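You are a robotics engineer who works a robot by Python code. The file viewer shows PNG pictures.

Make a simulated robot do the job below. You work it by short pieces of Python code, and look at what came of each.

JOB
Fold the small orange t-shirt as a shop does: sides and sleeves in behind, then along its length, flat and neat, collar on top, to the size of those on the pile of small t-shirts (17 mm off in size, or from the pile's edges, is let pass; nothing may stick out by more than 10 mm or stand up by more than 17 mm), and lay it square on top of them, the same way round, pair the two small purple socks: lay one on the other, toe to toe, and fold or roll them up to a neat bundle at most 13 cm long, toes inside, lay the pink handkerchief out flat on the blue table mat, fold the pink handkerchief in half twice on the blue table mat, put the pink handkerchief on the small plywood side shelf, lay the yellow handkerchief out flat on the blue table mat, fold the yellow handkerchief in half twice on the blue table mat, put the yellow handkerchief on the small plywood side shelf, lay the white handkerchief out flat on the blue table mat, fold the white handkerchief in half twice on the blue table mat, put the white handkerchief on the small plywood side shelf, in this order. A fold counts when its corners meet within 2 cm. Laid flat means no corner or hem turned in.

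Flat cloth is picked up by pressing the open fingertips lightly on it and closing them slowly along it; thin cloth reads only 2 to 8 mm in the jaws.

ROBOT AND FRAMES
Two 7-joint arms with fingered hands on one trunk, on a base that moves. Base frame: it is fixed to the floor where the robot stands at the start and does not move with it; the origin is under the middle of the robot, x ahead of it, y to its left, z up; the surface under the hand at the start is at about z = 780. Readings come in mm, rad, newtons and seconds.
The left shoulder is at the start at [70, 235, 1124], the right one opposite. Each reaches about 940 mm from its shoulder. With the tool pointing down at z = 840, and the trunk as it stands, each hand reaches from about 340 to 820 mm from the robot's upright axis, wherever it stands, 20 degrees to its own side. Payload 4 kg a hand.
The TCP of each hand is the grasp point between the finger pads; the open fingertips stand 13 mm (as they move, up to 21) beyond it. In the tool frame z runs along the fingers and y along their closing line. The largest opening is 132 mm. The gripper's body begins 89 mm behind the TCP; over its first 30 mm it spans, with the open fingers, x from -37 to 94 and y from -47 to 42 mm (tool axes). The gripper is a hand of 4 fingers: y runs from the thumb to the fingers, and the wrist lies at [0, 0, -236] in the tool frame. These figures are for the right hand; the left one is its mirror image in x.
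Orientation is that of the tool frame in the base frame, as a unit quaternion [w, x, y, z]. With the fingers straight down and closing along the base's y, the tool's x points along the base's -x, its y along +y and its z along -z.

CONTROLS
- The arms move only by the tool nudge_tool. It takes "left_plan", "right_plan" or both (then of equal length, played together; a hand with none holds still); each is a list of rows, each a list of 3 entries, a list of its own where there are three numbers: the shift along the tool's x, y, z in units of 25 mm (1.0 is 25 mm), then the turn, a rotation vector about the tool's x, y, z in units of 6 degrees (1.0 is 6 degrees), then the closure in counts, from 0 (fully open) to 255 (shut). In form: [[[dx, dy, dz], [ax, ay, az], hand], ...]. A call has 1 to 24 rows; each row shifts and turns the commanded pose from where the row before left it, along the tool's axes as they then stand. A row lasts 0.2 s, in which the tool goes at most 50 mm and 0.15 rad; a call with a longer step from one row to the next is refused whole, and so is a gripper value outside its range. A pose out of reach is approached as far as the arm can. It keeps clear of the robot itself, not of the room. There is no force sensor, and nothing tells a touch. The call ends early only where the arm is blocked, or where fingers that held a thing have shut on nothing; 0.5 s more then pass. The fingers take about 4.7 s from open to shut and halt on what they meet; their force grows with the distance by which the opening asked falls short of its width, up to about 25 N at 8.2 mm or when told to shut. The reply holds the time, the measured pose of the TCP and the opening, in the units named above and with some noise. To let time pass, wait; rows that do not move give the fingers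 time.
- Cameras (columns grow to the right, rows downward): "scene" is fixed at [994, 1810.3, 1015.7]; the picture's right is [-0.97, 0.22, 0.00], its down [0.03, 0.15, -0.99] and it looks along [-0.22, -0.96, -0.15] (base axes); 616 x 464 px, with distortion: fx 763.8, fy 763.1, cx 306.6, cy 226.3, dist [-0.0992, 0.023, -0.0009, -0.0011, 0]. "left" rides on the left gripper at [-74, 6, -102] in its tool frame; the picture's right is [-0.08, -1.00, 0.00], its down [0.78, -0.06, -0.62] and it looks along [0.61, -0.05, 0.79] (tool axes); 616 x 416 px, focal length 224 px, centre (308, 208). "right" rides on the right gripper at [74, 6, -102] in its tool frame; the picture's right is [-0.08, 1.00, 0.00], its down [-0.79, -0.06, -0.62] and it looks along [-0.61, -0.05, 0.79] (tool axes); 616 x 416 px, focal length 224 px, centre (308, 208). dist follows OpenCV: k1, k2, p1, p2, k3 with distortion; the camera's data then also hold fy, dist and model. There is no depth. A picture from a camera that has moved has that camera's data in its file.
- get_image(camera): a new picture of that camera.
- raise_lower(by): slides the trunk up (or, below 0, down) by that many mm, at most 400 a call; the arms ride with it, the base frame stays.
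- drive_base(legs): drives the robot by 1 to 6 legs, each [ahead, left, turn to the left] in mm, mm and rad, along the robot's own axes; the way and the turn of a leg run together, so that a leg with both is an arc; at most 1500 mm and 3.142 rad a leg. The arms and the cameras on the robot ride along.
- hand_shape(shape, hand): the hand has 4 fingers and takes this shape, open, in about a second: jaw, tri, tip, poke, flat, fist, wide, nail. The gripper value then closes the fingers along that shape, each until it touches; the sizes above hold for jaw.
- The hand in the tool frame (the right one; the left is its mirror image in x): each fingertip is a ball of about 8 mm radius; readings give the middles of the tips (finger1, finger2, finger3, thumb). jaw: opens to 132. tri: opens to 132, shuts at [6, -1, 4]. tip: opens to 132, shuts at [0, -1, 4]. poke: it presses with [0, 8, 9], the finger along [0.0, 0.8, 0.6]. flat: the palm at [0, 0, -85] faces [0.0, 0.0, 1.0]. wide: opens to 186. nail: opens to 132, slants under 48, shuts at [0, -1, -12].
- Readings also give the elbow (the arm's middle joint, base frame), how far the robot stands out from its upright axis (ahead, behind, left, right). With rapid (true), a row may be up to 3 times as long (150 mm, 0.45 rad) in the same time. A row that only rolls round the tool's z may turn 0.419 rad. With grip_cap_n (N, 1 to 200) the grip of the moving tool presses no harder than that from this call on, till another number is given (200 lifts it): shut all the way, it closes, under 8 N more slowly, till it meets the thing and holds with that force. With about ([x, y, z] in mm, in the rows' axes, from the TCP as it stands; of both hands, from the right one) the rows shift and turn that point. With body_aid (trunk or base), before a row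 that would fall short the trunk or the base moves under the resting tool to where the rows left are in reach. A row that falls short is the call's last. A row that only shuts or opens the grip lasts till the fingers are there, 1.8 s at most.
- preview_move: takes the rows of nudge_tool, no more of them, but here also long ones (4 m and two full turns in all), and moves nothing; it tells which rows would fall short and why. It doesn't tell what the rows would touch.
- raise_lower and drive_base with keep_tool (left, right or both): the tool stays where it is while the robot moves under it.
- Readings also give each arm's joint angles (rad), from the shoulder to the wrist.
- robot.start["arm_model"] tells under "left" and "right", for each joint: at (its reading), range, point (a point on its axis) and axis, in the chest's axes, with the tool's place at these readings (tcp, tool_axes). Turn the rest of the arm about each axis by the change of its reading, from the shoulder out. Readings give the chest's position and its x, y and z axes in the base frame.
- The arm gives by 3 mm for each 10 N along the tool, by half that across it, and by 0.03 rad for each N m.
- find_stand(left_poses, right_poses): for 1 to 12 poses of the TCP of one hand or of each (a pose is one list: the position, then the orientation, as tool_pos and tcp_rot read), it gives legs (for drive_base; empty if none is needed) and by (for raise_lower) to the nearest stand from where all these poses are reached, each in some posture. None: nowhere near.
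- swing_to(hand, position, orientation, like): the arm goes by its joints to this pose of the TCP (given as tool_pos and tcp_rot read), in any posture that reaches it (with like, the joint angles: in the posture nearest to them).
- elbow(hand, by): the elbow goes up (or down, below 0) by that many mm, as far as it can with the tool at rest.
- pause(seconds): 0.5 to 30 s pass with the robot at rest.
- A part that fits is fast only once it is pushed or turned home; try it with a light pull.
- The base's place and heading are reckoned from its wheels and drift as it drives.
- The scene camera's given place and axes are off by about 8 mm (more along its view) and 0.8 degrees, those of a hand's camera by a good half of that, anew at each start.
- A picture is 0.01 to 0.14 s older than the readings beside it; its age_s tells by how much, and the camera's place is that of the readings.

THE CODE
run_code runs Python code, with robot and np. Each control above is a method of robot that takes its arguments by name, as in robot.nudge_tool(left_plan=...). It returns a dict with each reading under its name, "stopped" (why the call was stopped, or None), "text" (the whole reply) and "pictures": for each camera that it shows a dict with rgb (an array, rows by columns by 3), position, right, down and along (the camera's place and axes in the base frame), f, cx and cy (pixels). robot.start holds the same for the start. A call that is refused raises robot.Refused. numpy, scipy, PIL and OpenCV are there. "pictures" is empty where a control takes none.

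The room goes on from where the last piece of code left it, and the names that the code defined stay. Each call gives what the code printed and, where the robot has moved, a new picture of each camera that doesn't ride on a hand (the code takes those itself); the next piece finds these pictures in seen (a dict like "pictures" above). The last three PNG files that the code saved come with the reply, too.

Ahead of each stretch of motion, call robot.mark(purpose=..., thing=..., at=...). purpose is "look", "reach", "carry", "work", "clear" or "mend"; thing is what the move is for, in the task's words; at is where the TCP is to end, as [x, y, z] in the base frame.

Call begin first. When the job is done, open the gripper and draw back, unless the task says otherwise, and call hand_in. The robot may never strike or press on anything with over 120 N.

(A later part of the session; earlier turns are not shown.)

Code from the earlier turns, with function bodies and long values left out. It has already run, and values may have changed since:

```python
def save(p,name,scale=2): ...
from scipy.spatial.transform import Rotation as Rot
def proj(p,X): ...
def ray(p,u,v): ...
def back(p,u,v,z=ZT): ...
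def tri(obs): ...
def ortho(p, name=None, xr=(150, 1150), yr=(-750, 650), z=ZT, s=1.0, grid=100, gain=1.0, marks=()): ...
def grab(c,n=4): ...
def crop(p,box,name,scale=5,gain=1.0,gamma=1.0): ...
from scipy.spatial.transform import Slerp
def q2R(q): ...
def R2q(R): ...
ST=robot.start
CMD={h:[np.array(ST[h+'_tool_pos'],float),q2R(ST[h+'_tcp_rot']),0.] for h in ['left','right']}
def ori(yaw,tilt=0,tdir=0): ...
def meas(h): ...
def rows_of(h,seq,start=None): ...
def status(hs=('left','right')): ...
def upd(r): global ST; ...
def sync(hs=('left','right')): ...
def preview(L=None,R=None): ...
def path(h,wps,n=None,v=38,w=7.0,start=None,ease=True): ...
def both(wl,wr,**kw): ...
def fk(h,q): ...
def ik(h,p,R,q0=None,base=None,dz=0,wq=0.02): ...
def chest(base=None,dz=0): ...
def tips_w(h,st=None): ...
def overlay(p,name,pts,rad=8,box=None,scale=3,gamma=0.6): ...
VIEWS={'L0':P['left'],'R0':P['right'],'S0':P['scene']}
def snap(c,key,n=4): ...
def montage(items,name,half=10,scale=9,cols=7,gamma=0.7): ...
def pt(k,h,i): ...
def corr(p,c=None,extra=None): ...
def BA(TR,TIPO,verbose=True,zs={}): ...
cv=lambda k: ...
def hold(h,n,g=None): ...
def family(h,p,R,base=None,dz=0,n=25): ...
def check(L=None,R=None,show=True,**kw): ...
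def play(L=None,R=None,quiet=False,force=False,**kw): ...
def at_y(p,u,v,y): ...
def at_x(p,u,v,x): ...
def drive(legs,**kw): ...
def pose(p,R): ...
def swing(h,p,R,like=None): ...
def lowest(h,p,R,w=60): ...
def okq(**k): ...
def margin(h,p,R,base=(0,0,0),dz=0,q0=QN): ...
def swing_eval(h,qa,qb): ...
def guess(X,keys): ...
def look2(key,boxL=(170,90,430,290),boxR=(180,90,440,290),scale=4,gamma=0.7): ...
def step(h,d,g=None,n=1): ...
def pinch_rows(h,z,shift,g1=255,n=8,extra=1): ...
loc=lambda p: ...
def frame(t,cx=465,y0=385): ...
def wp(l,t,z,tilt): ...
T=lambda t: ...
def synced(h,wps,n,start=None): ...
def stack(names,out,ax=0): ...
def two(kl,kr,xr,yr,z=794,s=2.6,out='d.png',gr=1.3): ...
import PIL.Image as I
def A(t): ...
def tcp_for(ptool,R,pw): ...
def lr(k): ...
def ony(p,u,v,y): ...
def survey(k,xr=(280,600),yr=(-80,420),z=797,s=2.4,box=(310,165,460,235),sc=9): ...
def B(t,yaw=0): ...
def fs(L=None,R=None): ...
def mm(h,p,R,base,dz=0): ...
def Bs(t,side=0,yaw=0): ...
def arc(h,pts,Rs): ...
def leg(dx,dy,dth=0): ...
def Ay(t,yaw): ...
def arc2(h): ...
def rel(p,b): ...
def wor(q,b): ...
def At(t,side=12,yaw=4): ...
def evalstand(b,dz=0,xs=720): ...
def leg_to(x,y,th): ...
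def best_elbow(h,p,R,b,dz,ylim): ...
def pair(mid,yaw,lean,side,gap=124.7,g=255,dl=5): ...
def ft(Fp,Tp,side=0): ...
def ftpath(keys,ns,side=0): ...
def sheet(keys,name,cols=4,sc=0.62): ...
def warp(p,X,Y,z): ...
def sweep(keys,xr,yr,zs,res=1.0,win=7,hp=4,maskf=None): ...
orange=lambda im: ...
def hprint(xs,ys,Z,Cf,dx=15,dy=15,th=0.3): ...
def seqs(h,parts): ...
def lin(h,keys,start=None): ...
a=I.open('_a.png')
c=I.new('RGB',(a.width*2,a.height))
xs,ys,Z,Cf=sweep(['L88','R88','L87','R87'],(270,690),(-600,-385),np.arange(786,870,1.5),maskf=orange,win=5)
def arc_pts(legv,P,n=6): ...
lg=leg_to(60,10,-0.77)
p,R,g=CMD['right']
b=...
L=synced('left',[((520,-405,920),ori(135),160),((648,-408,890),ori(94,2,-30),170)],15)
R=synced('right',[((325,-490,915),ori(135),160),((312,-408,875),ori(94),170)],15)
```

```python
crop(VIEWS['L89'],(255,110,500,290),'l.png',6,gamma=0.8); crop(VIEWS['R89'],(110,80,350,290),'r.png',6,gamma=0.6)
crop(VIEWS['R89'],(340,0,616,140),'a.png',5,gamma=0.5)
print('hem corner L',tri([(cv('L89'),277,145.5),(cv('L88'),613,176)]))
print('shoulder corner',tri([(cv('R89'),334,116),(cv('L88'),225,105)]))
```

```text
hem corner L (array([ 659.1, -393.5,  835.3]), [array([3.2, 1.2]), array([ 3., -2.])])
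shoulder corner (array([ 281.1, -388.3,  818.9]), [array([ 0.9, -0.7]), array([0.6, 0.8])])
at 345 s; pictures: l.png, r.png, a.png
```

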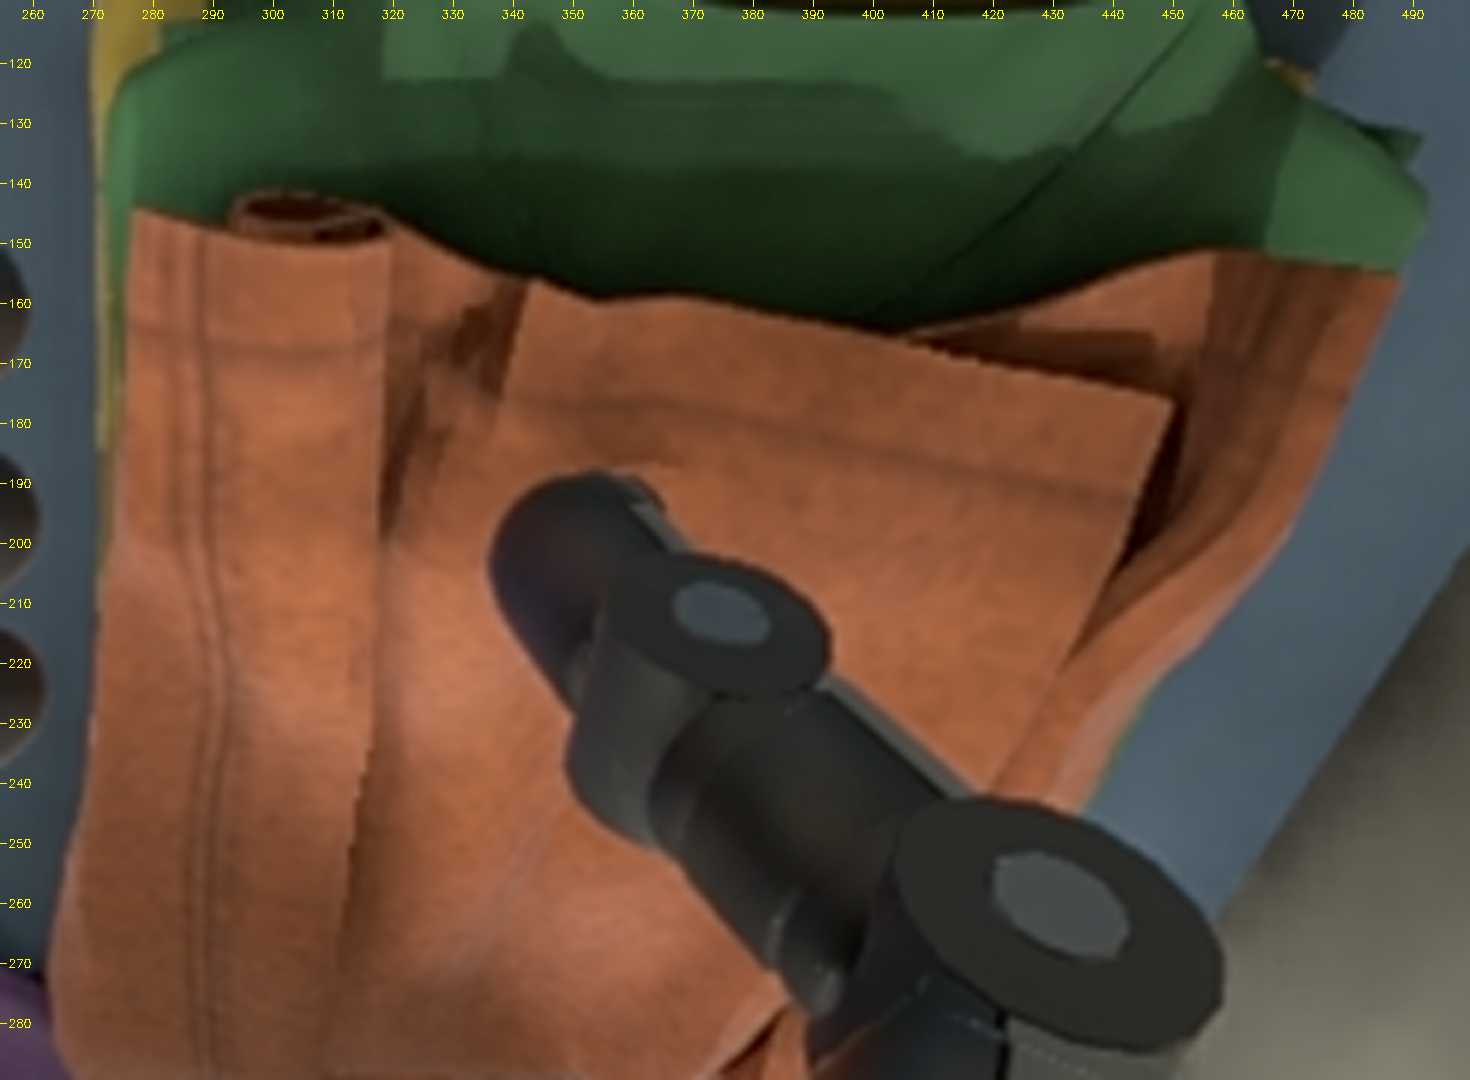

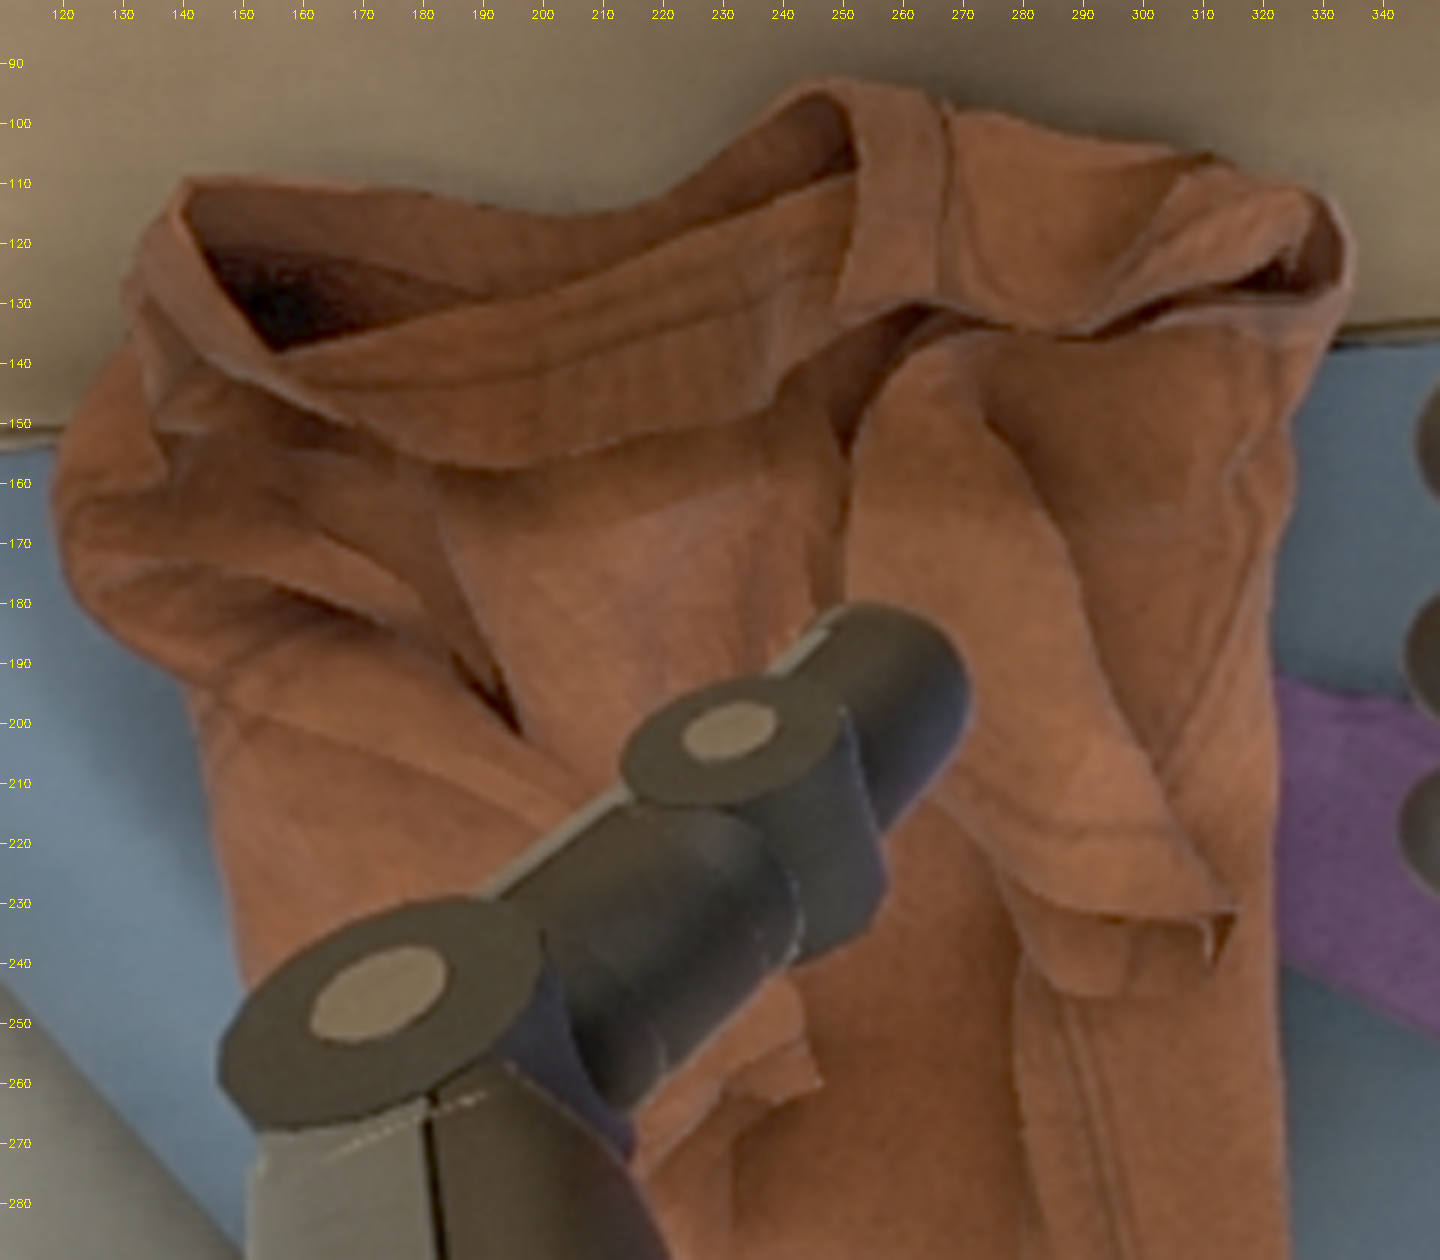

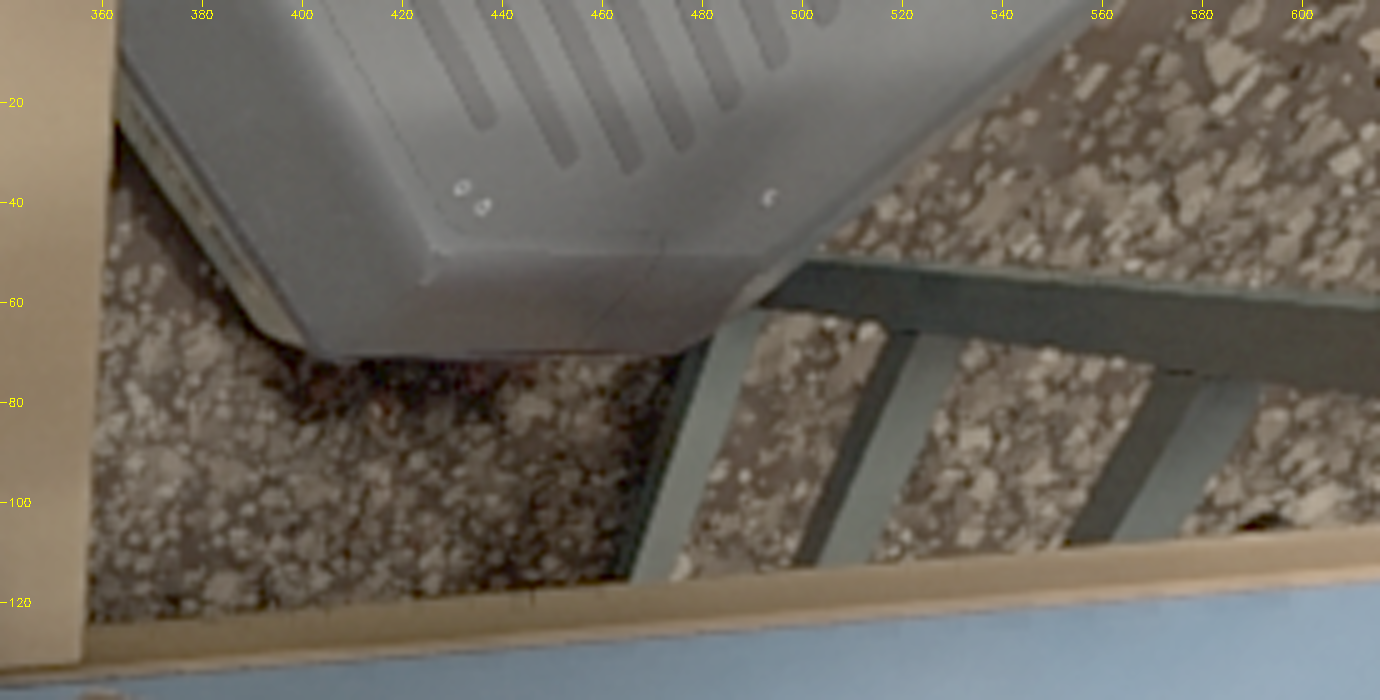

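```python
robot.mark(purpose='mend',thing='small orange t-shirt',at=[636,-406,839])
Rl=ori(94,5,-86); Rr=ori(94,5,-86)
L,R=both([((636,-406,839),Rl,170)],[((303,-398,801),Rr,170)],n=4)
L+=lin('left',[((636,-410,838),Rl,255,8),((636,-410,838),Rl,255,1)],start=L[-1]); R+=lin('right',[((303,-402,800),Rr,255,8),((303,-402,800),Rr,255,1)],start=R[-1])
play(L=L,R=R)
L,R=both([((640,-415,900),Rl,255)],[((300,-410,880),Rr,255)],n=4); play(L=L,R=R)
snap('left','L90',n=6);snap('right','R90',n=6);lr('90')
snap('scene','S90',n=12); crop(VIEWS['S90'],(220,120,390,210),'s.png',8,gamma=0.6)
```

```text
left pos [ 637.1 -410.1  840.1] err [ 1.1 -0.1  2.1] rot err deg [ 0.1 -0.2 -0.1] w 14.0 g 255.0 
   q [1.693, 0.037, -2.196, 0.785, -1.094, 0.497, -1.466] elbow [505.0, -122.0, 1222.2] 
   tips [[-23.7, 13.9, 4.2], [0.0, 15.5, 4.8], [23.1, 14.6, 5.0], [0.4, -12.5, 2.5]]
right pos [ 302.4 -401.1  800. ] err [-0.6  0.9  0. ] rot err deg [ 0.2 -0.2  0. ] w 4.5 g 255.0 
   q [1.714, 0.452, -2.037, 1.983, -1.194, -0.112, 0.674] elbow [88.0, -533.0, 1230.0] 
   tips [[23.2, 1.1, 0.9], [0.1, 15.6, 6.1], [-23.6, 2.7, 2.5], [0.1, -3.3, -1.2]]
t 349.9 base [49.4, 3.1, -0.749] chest [59.2, -1.1, 1199.8] stopped None
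left pos [ 640.4 -416.   900.2] err [ 0.4 -1.   0.2] rot err deg [ 0.1 -0.1 -0.1] w 7.3 g 255 
   q [1.791, 0.017, -2.206, 0.764, -1.169, 0.586, -1.496] elbow [496.9, -124.2, 1254.1] 
   tips [[-22.8, 7.3, 3.3], [0.0, 10.7, 4.6], [23.6, 7.6, 2.3], [0.2, -7.5, 1.2]]
right pos [ 299.7 -409.9  880.1] err [-0.3  0.1  0.1] rot err deg [ 0.3 -0.2  0. ] w 0.3 g 255 
   q [1.929, 0.492, -2.023, 2.073, -1.225, 0.072, 0.712] elbow [64.9, -528.8, 1295.0] 
   tips [[23.5, -4.3, -1.1], [0.5, 16.6, 7.5], [-22.7, -1.5, 1.3], [0.1, 1.6, -1.9]]
t 351.8 base [49.4, 3.1, -0.749] chest [59.5, -1.6, 1198.4] stopped None
at 354 s; pictures: scene, lr.png, s.png
```

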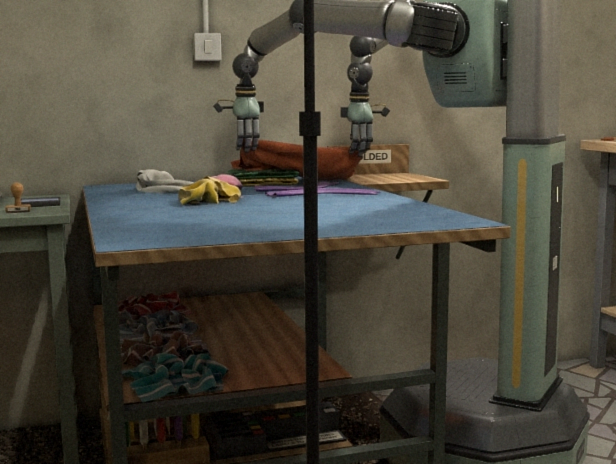

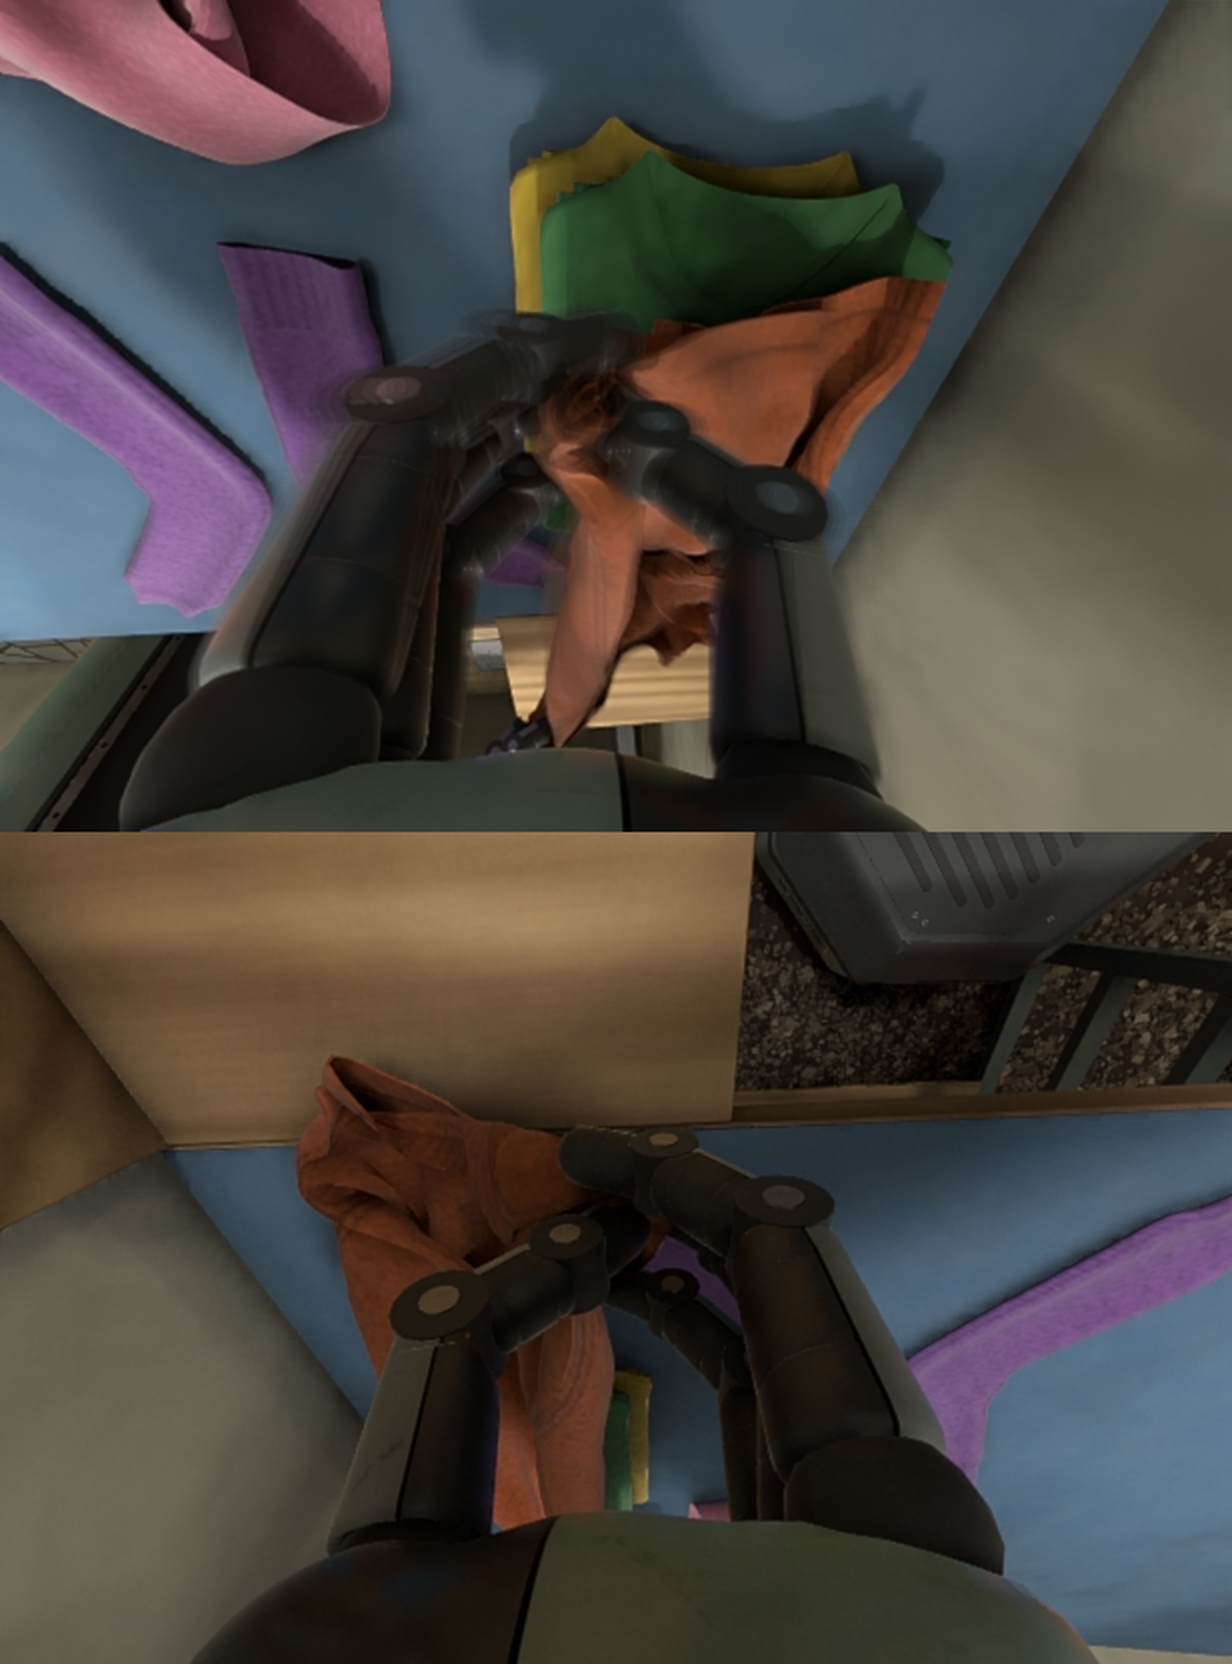

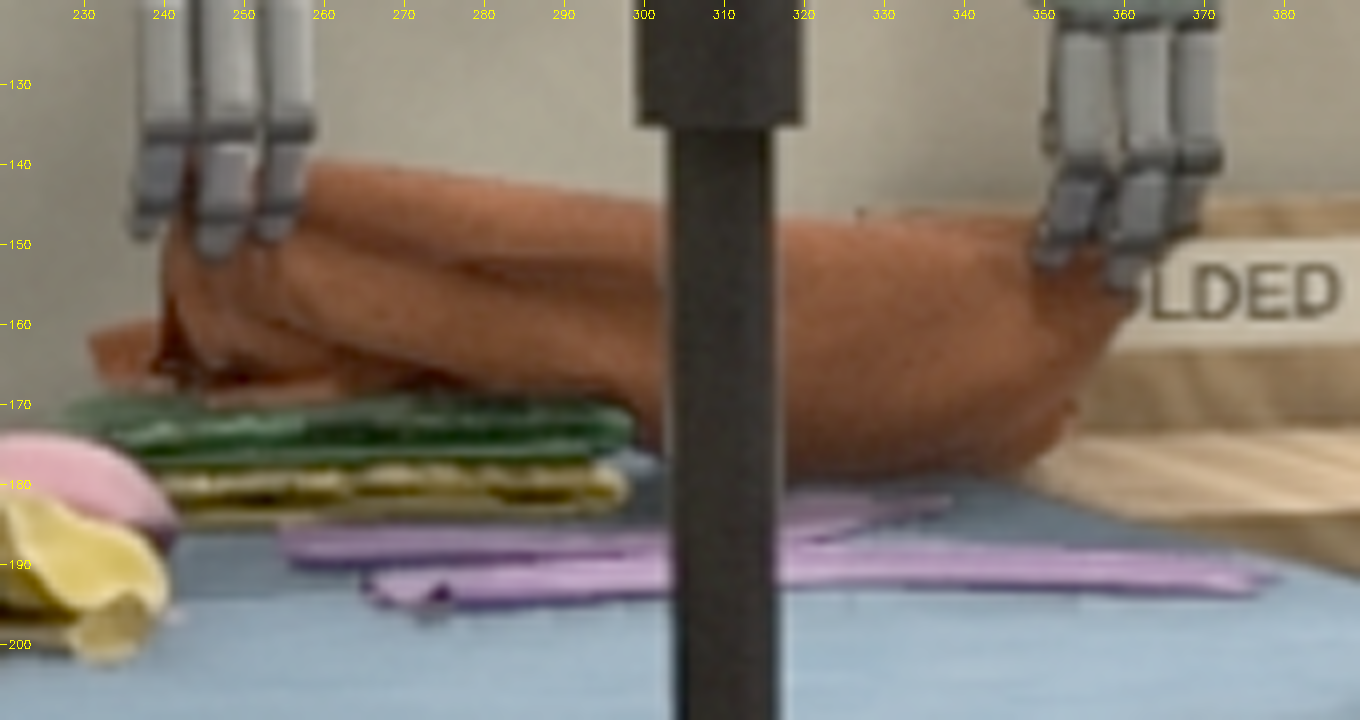

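```python
robot.mark(purpose='mend',thing='small orange t-shirt',at=[640,-420,1260])
L,R=both([((641,-430,960),ori(94,8,-60),255),((641,-435,1060),ori(94,18,-50),255)],[((300,-435,950),ori(94,8,-70),255),((300,-440,1060),ori(94,18,-60),255)],n=6); play(L=L,R=R,quiet=True)
def trunk(by,**kw):
    r=robot.raise_lower(by=by,**kw); upd(r); sync(); print(r['stopped'],ST['chest position'],ST['trunk travel left (down, up)'])
trunk(200); status()
snap('left','L91',n=3);snap('right','R91',n=3);lr('91')
snap('scene','S91',n=6); crop(VIEWS['S91'],(200,0,420,210),'s.png',5,gamma=0.6)
```

```text
None [61.6, -2.1, 1398.2] [-876.0, 64.0]
left pos [ 641.3 -436.3 1259.5] err [0. 0. 0.] rot err deg [0. 0. 0.] w 0.0 g 255 
   q [2.075, 0.124, -2.061, 1.051, -1.22, 0.405, -1.36] elbow [498.0, -76.9, 1551.9] 
   tips [[-23.9, -5.4, 0.9], [0.6, 14.4, 6.5], [22.7, -2.2, 1.1], [-0.1, 0.5, 0.1]]
right pos [ 299.1 -439.6 1259.6] err [0. 0. 0.] rot err deg [0. 0. 0.] w 0.0 g 255 
   q [2.459, 0.539, -2.051, 2.213, -1.234, 0.304, 0.757] elbow [-15.9, -474.1, 1630.1] 
   tips [[22.1, -6.2, -1.0], [0.6, 16.9, 8.2], [-23.0, -2.9, 0.6], [-1.1, 2.0, -0.6]]
t 359.6 base [49.4, 3.1, -0.749] chest [61.6, -2.1, 1398.2] stopped None
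at 361 s; pictures: scene, lr.png, s.png
```

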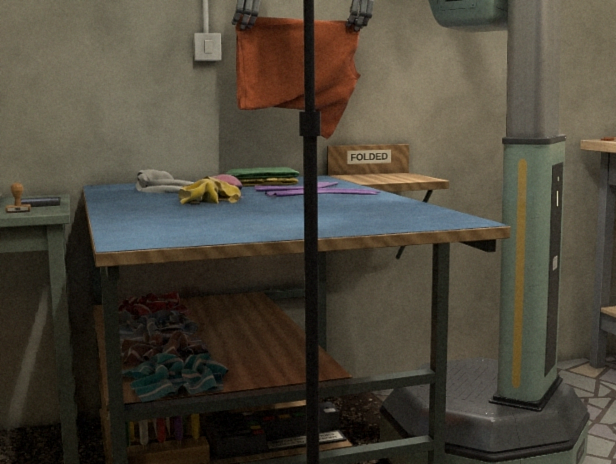

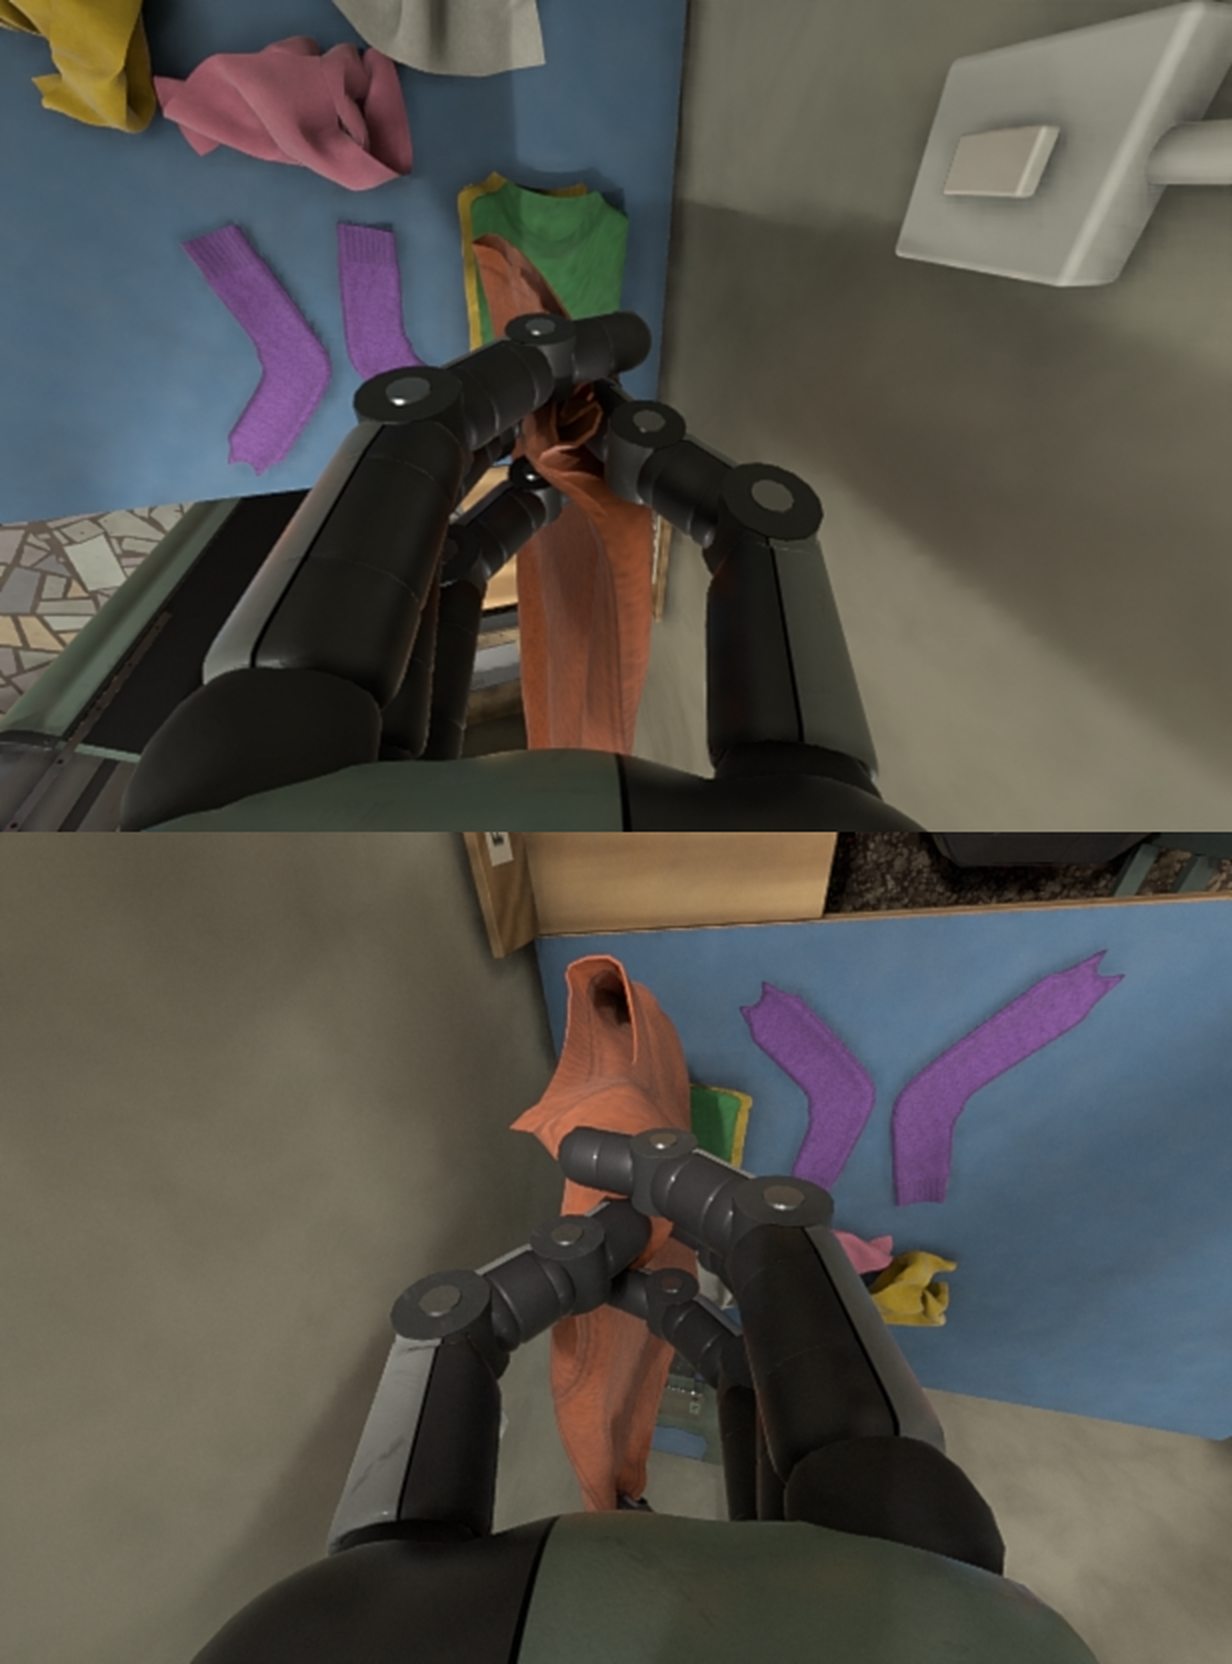

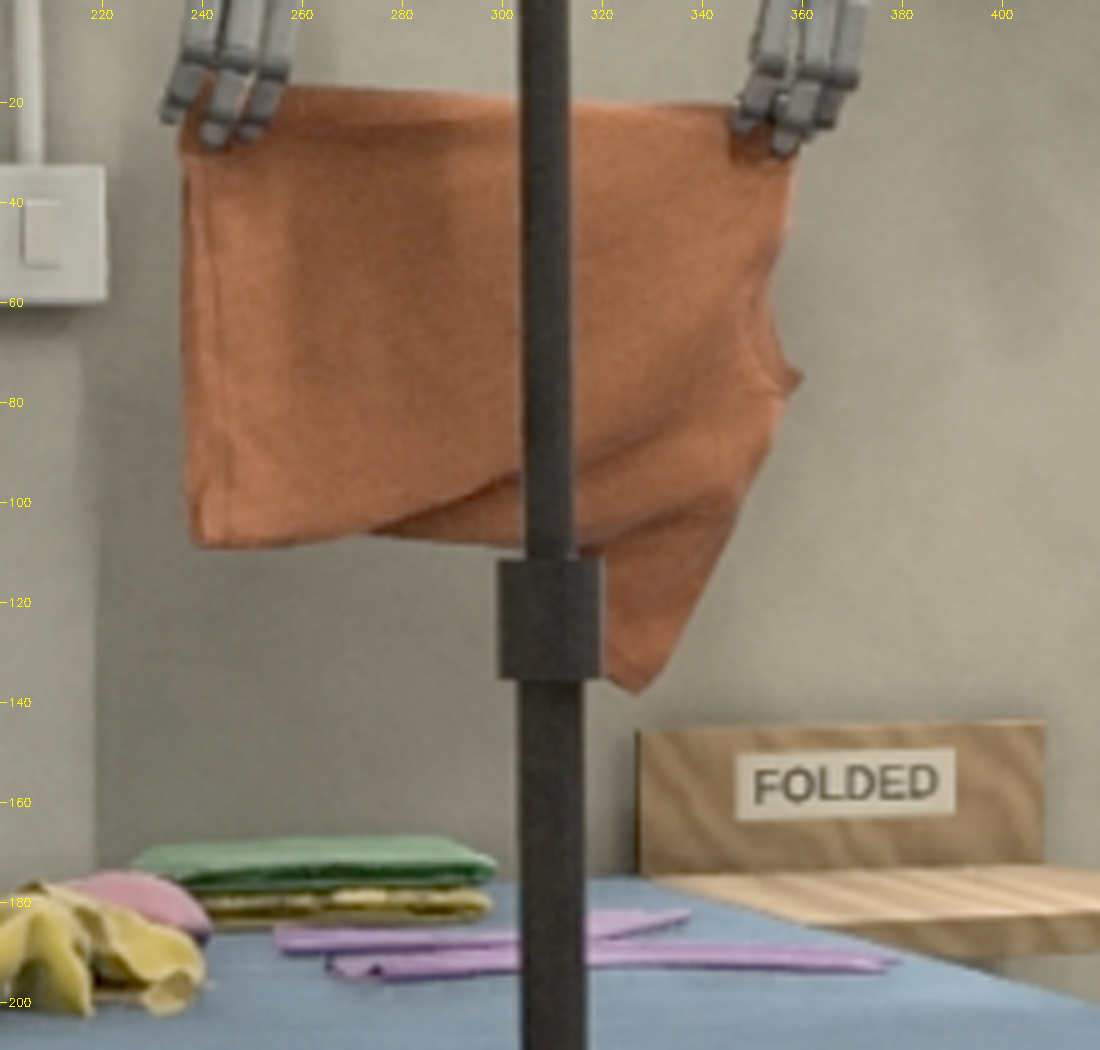

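```python
print('far neck',tri([(cv('R91'),297,63),(cv('S91'),360,75)]))
print('near neck?',tri([(cv('R91'),256,148),(cv('S91'),352,45)]))
print('hem low',tri([(cv('L91'),240,120),(cv('S91'),240,109)]))
for uv in [(236,28),(236,70),(240,109),(360,75),(357,35),(327,138),(244,28),(357,30),(315,110)]: print(uv,ony(cv('S91'),*uv,-440))
crop(VIEWS['R91'],(230,40,380,360),'r.png',5,gamma=0.8); crop(VIEWS['L91'],(210,90,360,390),'l.png',5,gamma=0.8)
snap('scene','S91',n=16); crop(VIEWS['S91'],(225,5,375,145),'s.png',9,gamma=0.7)
```

```text
far neck (array([ 262.4, -487.1, 1113.2]), [array([ 2.4, -8.4]), array([-2.2, -0.7])])
near neck? (array([ 290.4, -489. , 1210.6]), [array([  4.9, -16.1]), array([-3.1, -2.5])])
hem low (array([ 651.4, -405.1, 1010.5]), [array([-0.4,  3. ]), array([-1.4,  0.2])])
(236, 28) [ 648.3 -440.  1245.8]
(236, 70) [ 651.1 -440.  1124.6]
(240, 109) [ 641.9 -440.  1010.8]
(360, 75) [ 270.4 -440.  1109.2]
(357, 35) [ 279.4 -440.  1229.2]
(327, 138) [ 376.5 -440.   919.4]
(244, 28) [ 624.7 -440.  1246. ]
(357, 30) [ 279.4 -440.  1244.1]
(315, 110) [ 413.3 -440.  1004.7]
at 361 s; pictures: r.png, l.png, s.png
```

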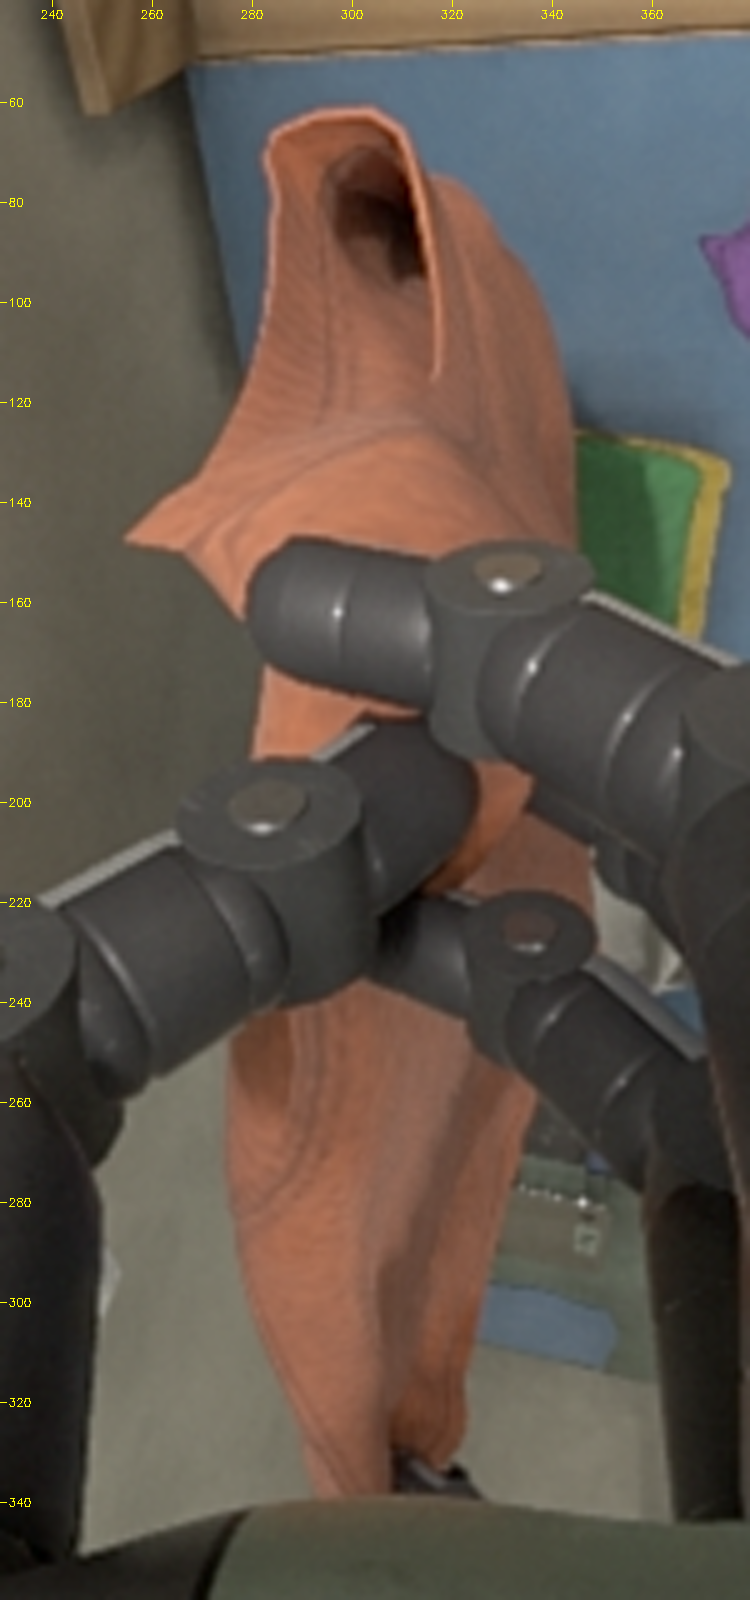

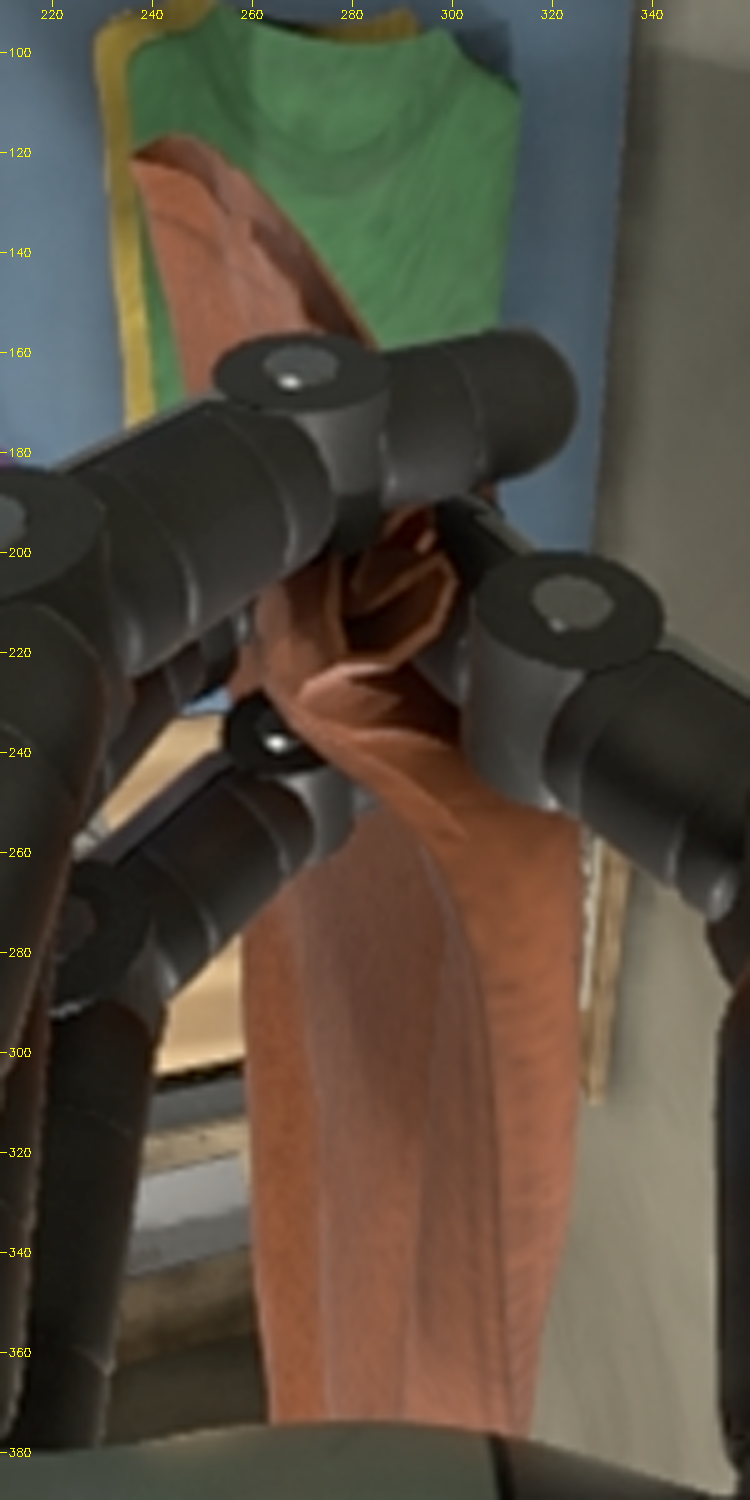

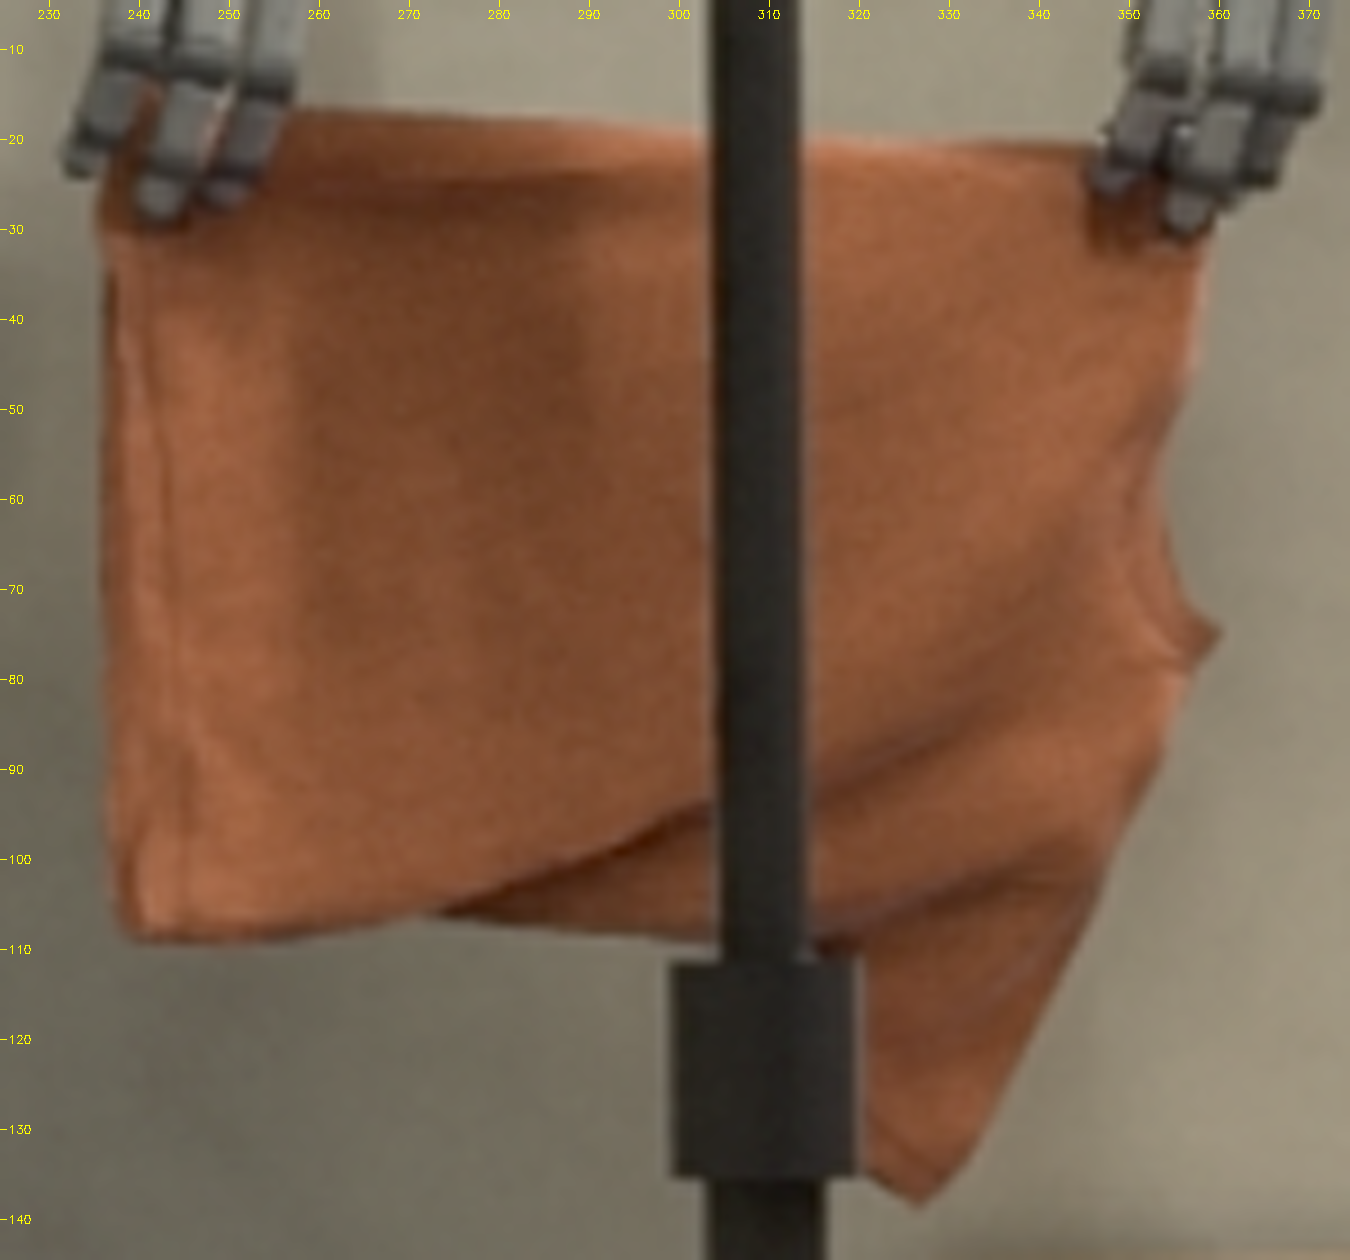

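```python
robot.mark(purpose='mend',thing='small orange t-shirt',at=[775,387,1150])
drive([leg_to(-15,92,0.1)])
pl,Rl,_=CMD['left']; pr,Rr,_=CMD['right']
mid=(pl+pr)/2; d=pl-pr; yaw0=np.degrees(np.arctan2(d[1],d[0])); print(mid,yaw0,np.linalg.norm(d))
n=12; L=[];R=[]
wt=np.ones(n); wt[0]=0.5; wt[-1]=0.35; wt[-2]=0.7; fr=np.cumsum(wt)/wt.sum()
sl=Slerp([0,1],Rot.concatenate([Rl,A(38)])); sr=Slerp([0,1],Rot.concatenate([Rr,A(38)]))
for f in fr:
    m=mid+(np.array([775,216,1155])-mid)*f; a=np.radians(yaw0+(90-yaw0)*f); u=np.array([np.cos(a),np.sin(a),0])*171.5
    L.append((m+u,sl([f])[0],255)); R.append((m-u,sr([f])[0],255))
play(L=L,R=R)
snap('left','L92',n=3);snap('right','R92',n=3);lr('92')
```

```text
['robot x, y, heading: [-20.0, 90.8, 0.082]', 'stands out: [760.0, 290.0, 350.0, 460.0]']
left pos [ 701.7  236.7 1260.5] err [0. 0. 0.] rot err deg [0. 0. 0.] w 0.0 g 255 
   q [2.093, 0.164, -2.04, 1.117, -1.227, 0.384, -1.339] elbow [335.8, 387.0, 1556.9] 
   tips [[-23.1, -6.1, -0.4], [0.4, 15.0, 7.5], [22.9, -2.1, 2.0], [0.3, 1.1, 0.0]]
right pos [ 476.1  -19.3 1260.4] err [0. 0. 0.] rot err deg [0. 0. 0.] w 0.0 g 255 
   q [2.471, 0.527, -2.032, 2.231, -1.241, 0.316, 0.787] elbow [286.9, -269.8, 1634.1] 
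   tips [[22.1, -6.2, -1.0], [0.6, 16.9, 8.2], [-23.0, -2.9, 0.6], [-0.6, 1.7, -1.3]]
t 363.9 base [-20.0, 90.8, 0.082] chest [0.3, 93.6, 1397.4] stopped None
[ 588.9  108.7 1260.5] 48.61188500922299 341.2204126367589
left pos [ 776.7  389.1 1155.2] err [1.7 1.6 0.2] rot err deg [ 0.2 -0.2 -0.2] w 0.0 g 255 
   q [1.822, 0.572, -1.977, 1.299, -0.827, -0.148, -0.911] elbow [317.9, 519.9, 1460.0] 
   tips [[-23.1, -6.1, -0.4], [0.4, 15.0, 7.5], [22.9, -2.1, 2.0], [0.3, 1.1, 0.0]]
right pos [ 776.4   45.5 1154.9] err [ 1.4  1.  -0.1] rot err deg [-0.3 -0.1 -0. ] w 0.0 g 255 
   q [1.916, 0.251, -2.121, 1.333, -0.939, -0.201, -0.389] elbow [401.9, -170.9, 1497.1] 
   tips [[22.1, -6.2, -1.0], [0.6, 16.9, 8.2], [-23.2, -4.1, -0.1], [0.2, 3.5, -1.8]]
t 367.9 base [-20.0, 90.8, 0.082] chest [1.8, 94.5, 1397.2] stopped None
at 369 s; pictures: scene, lr.png
```

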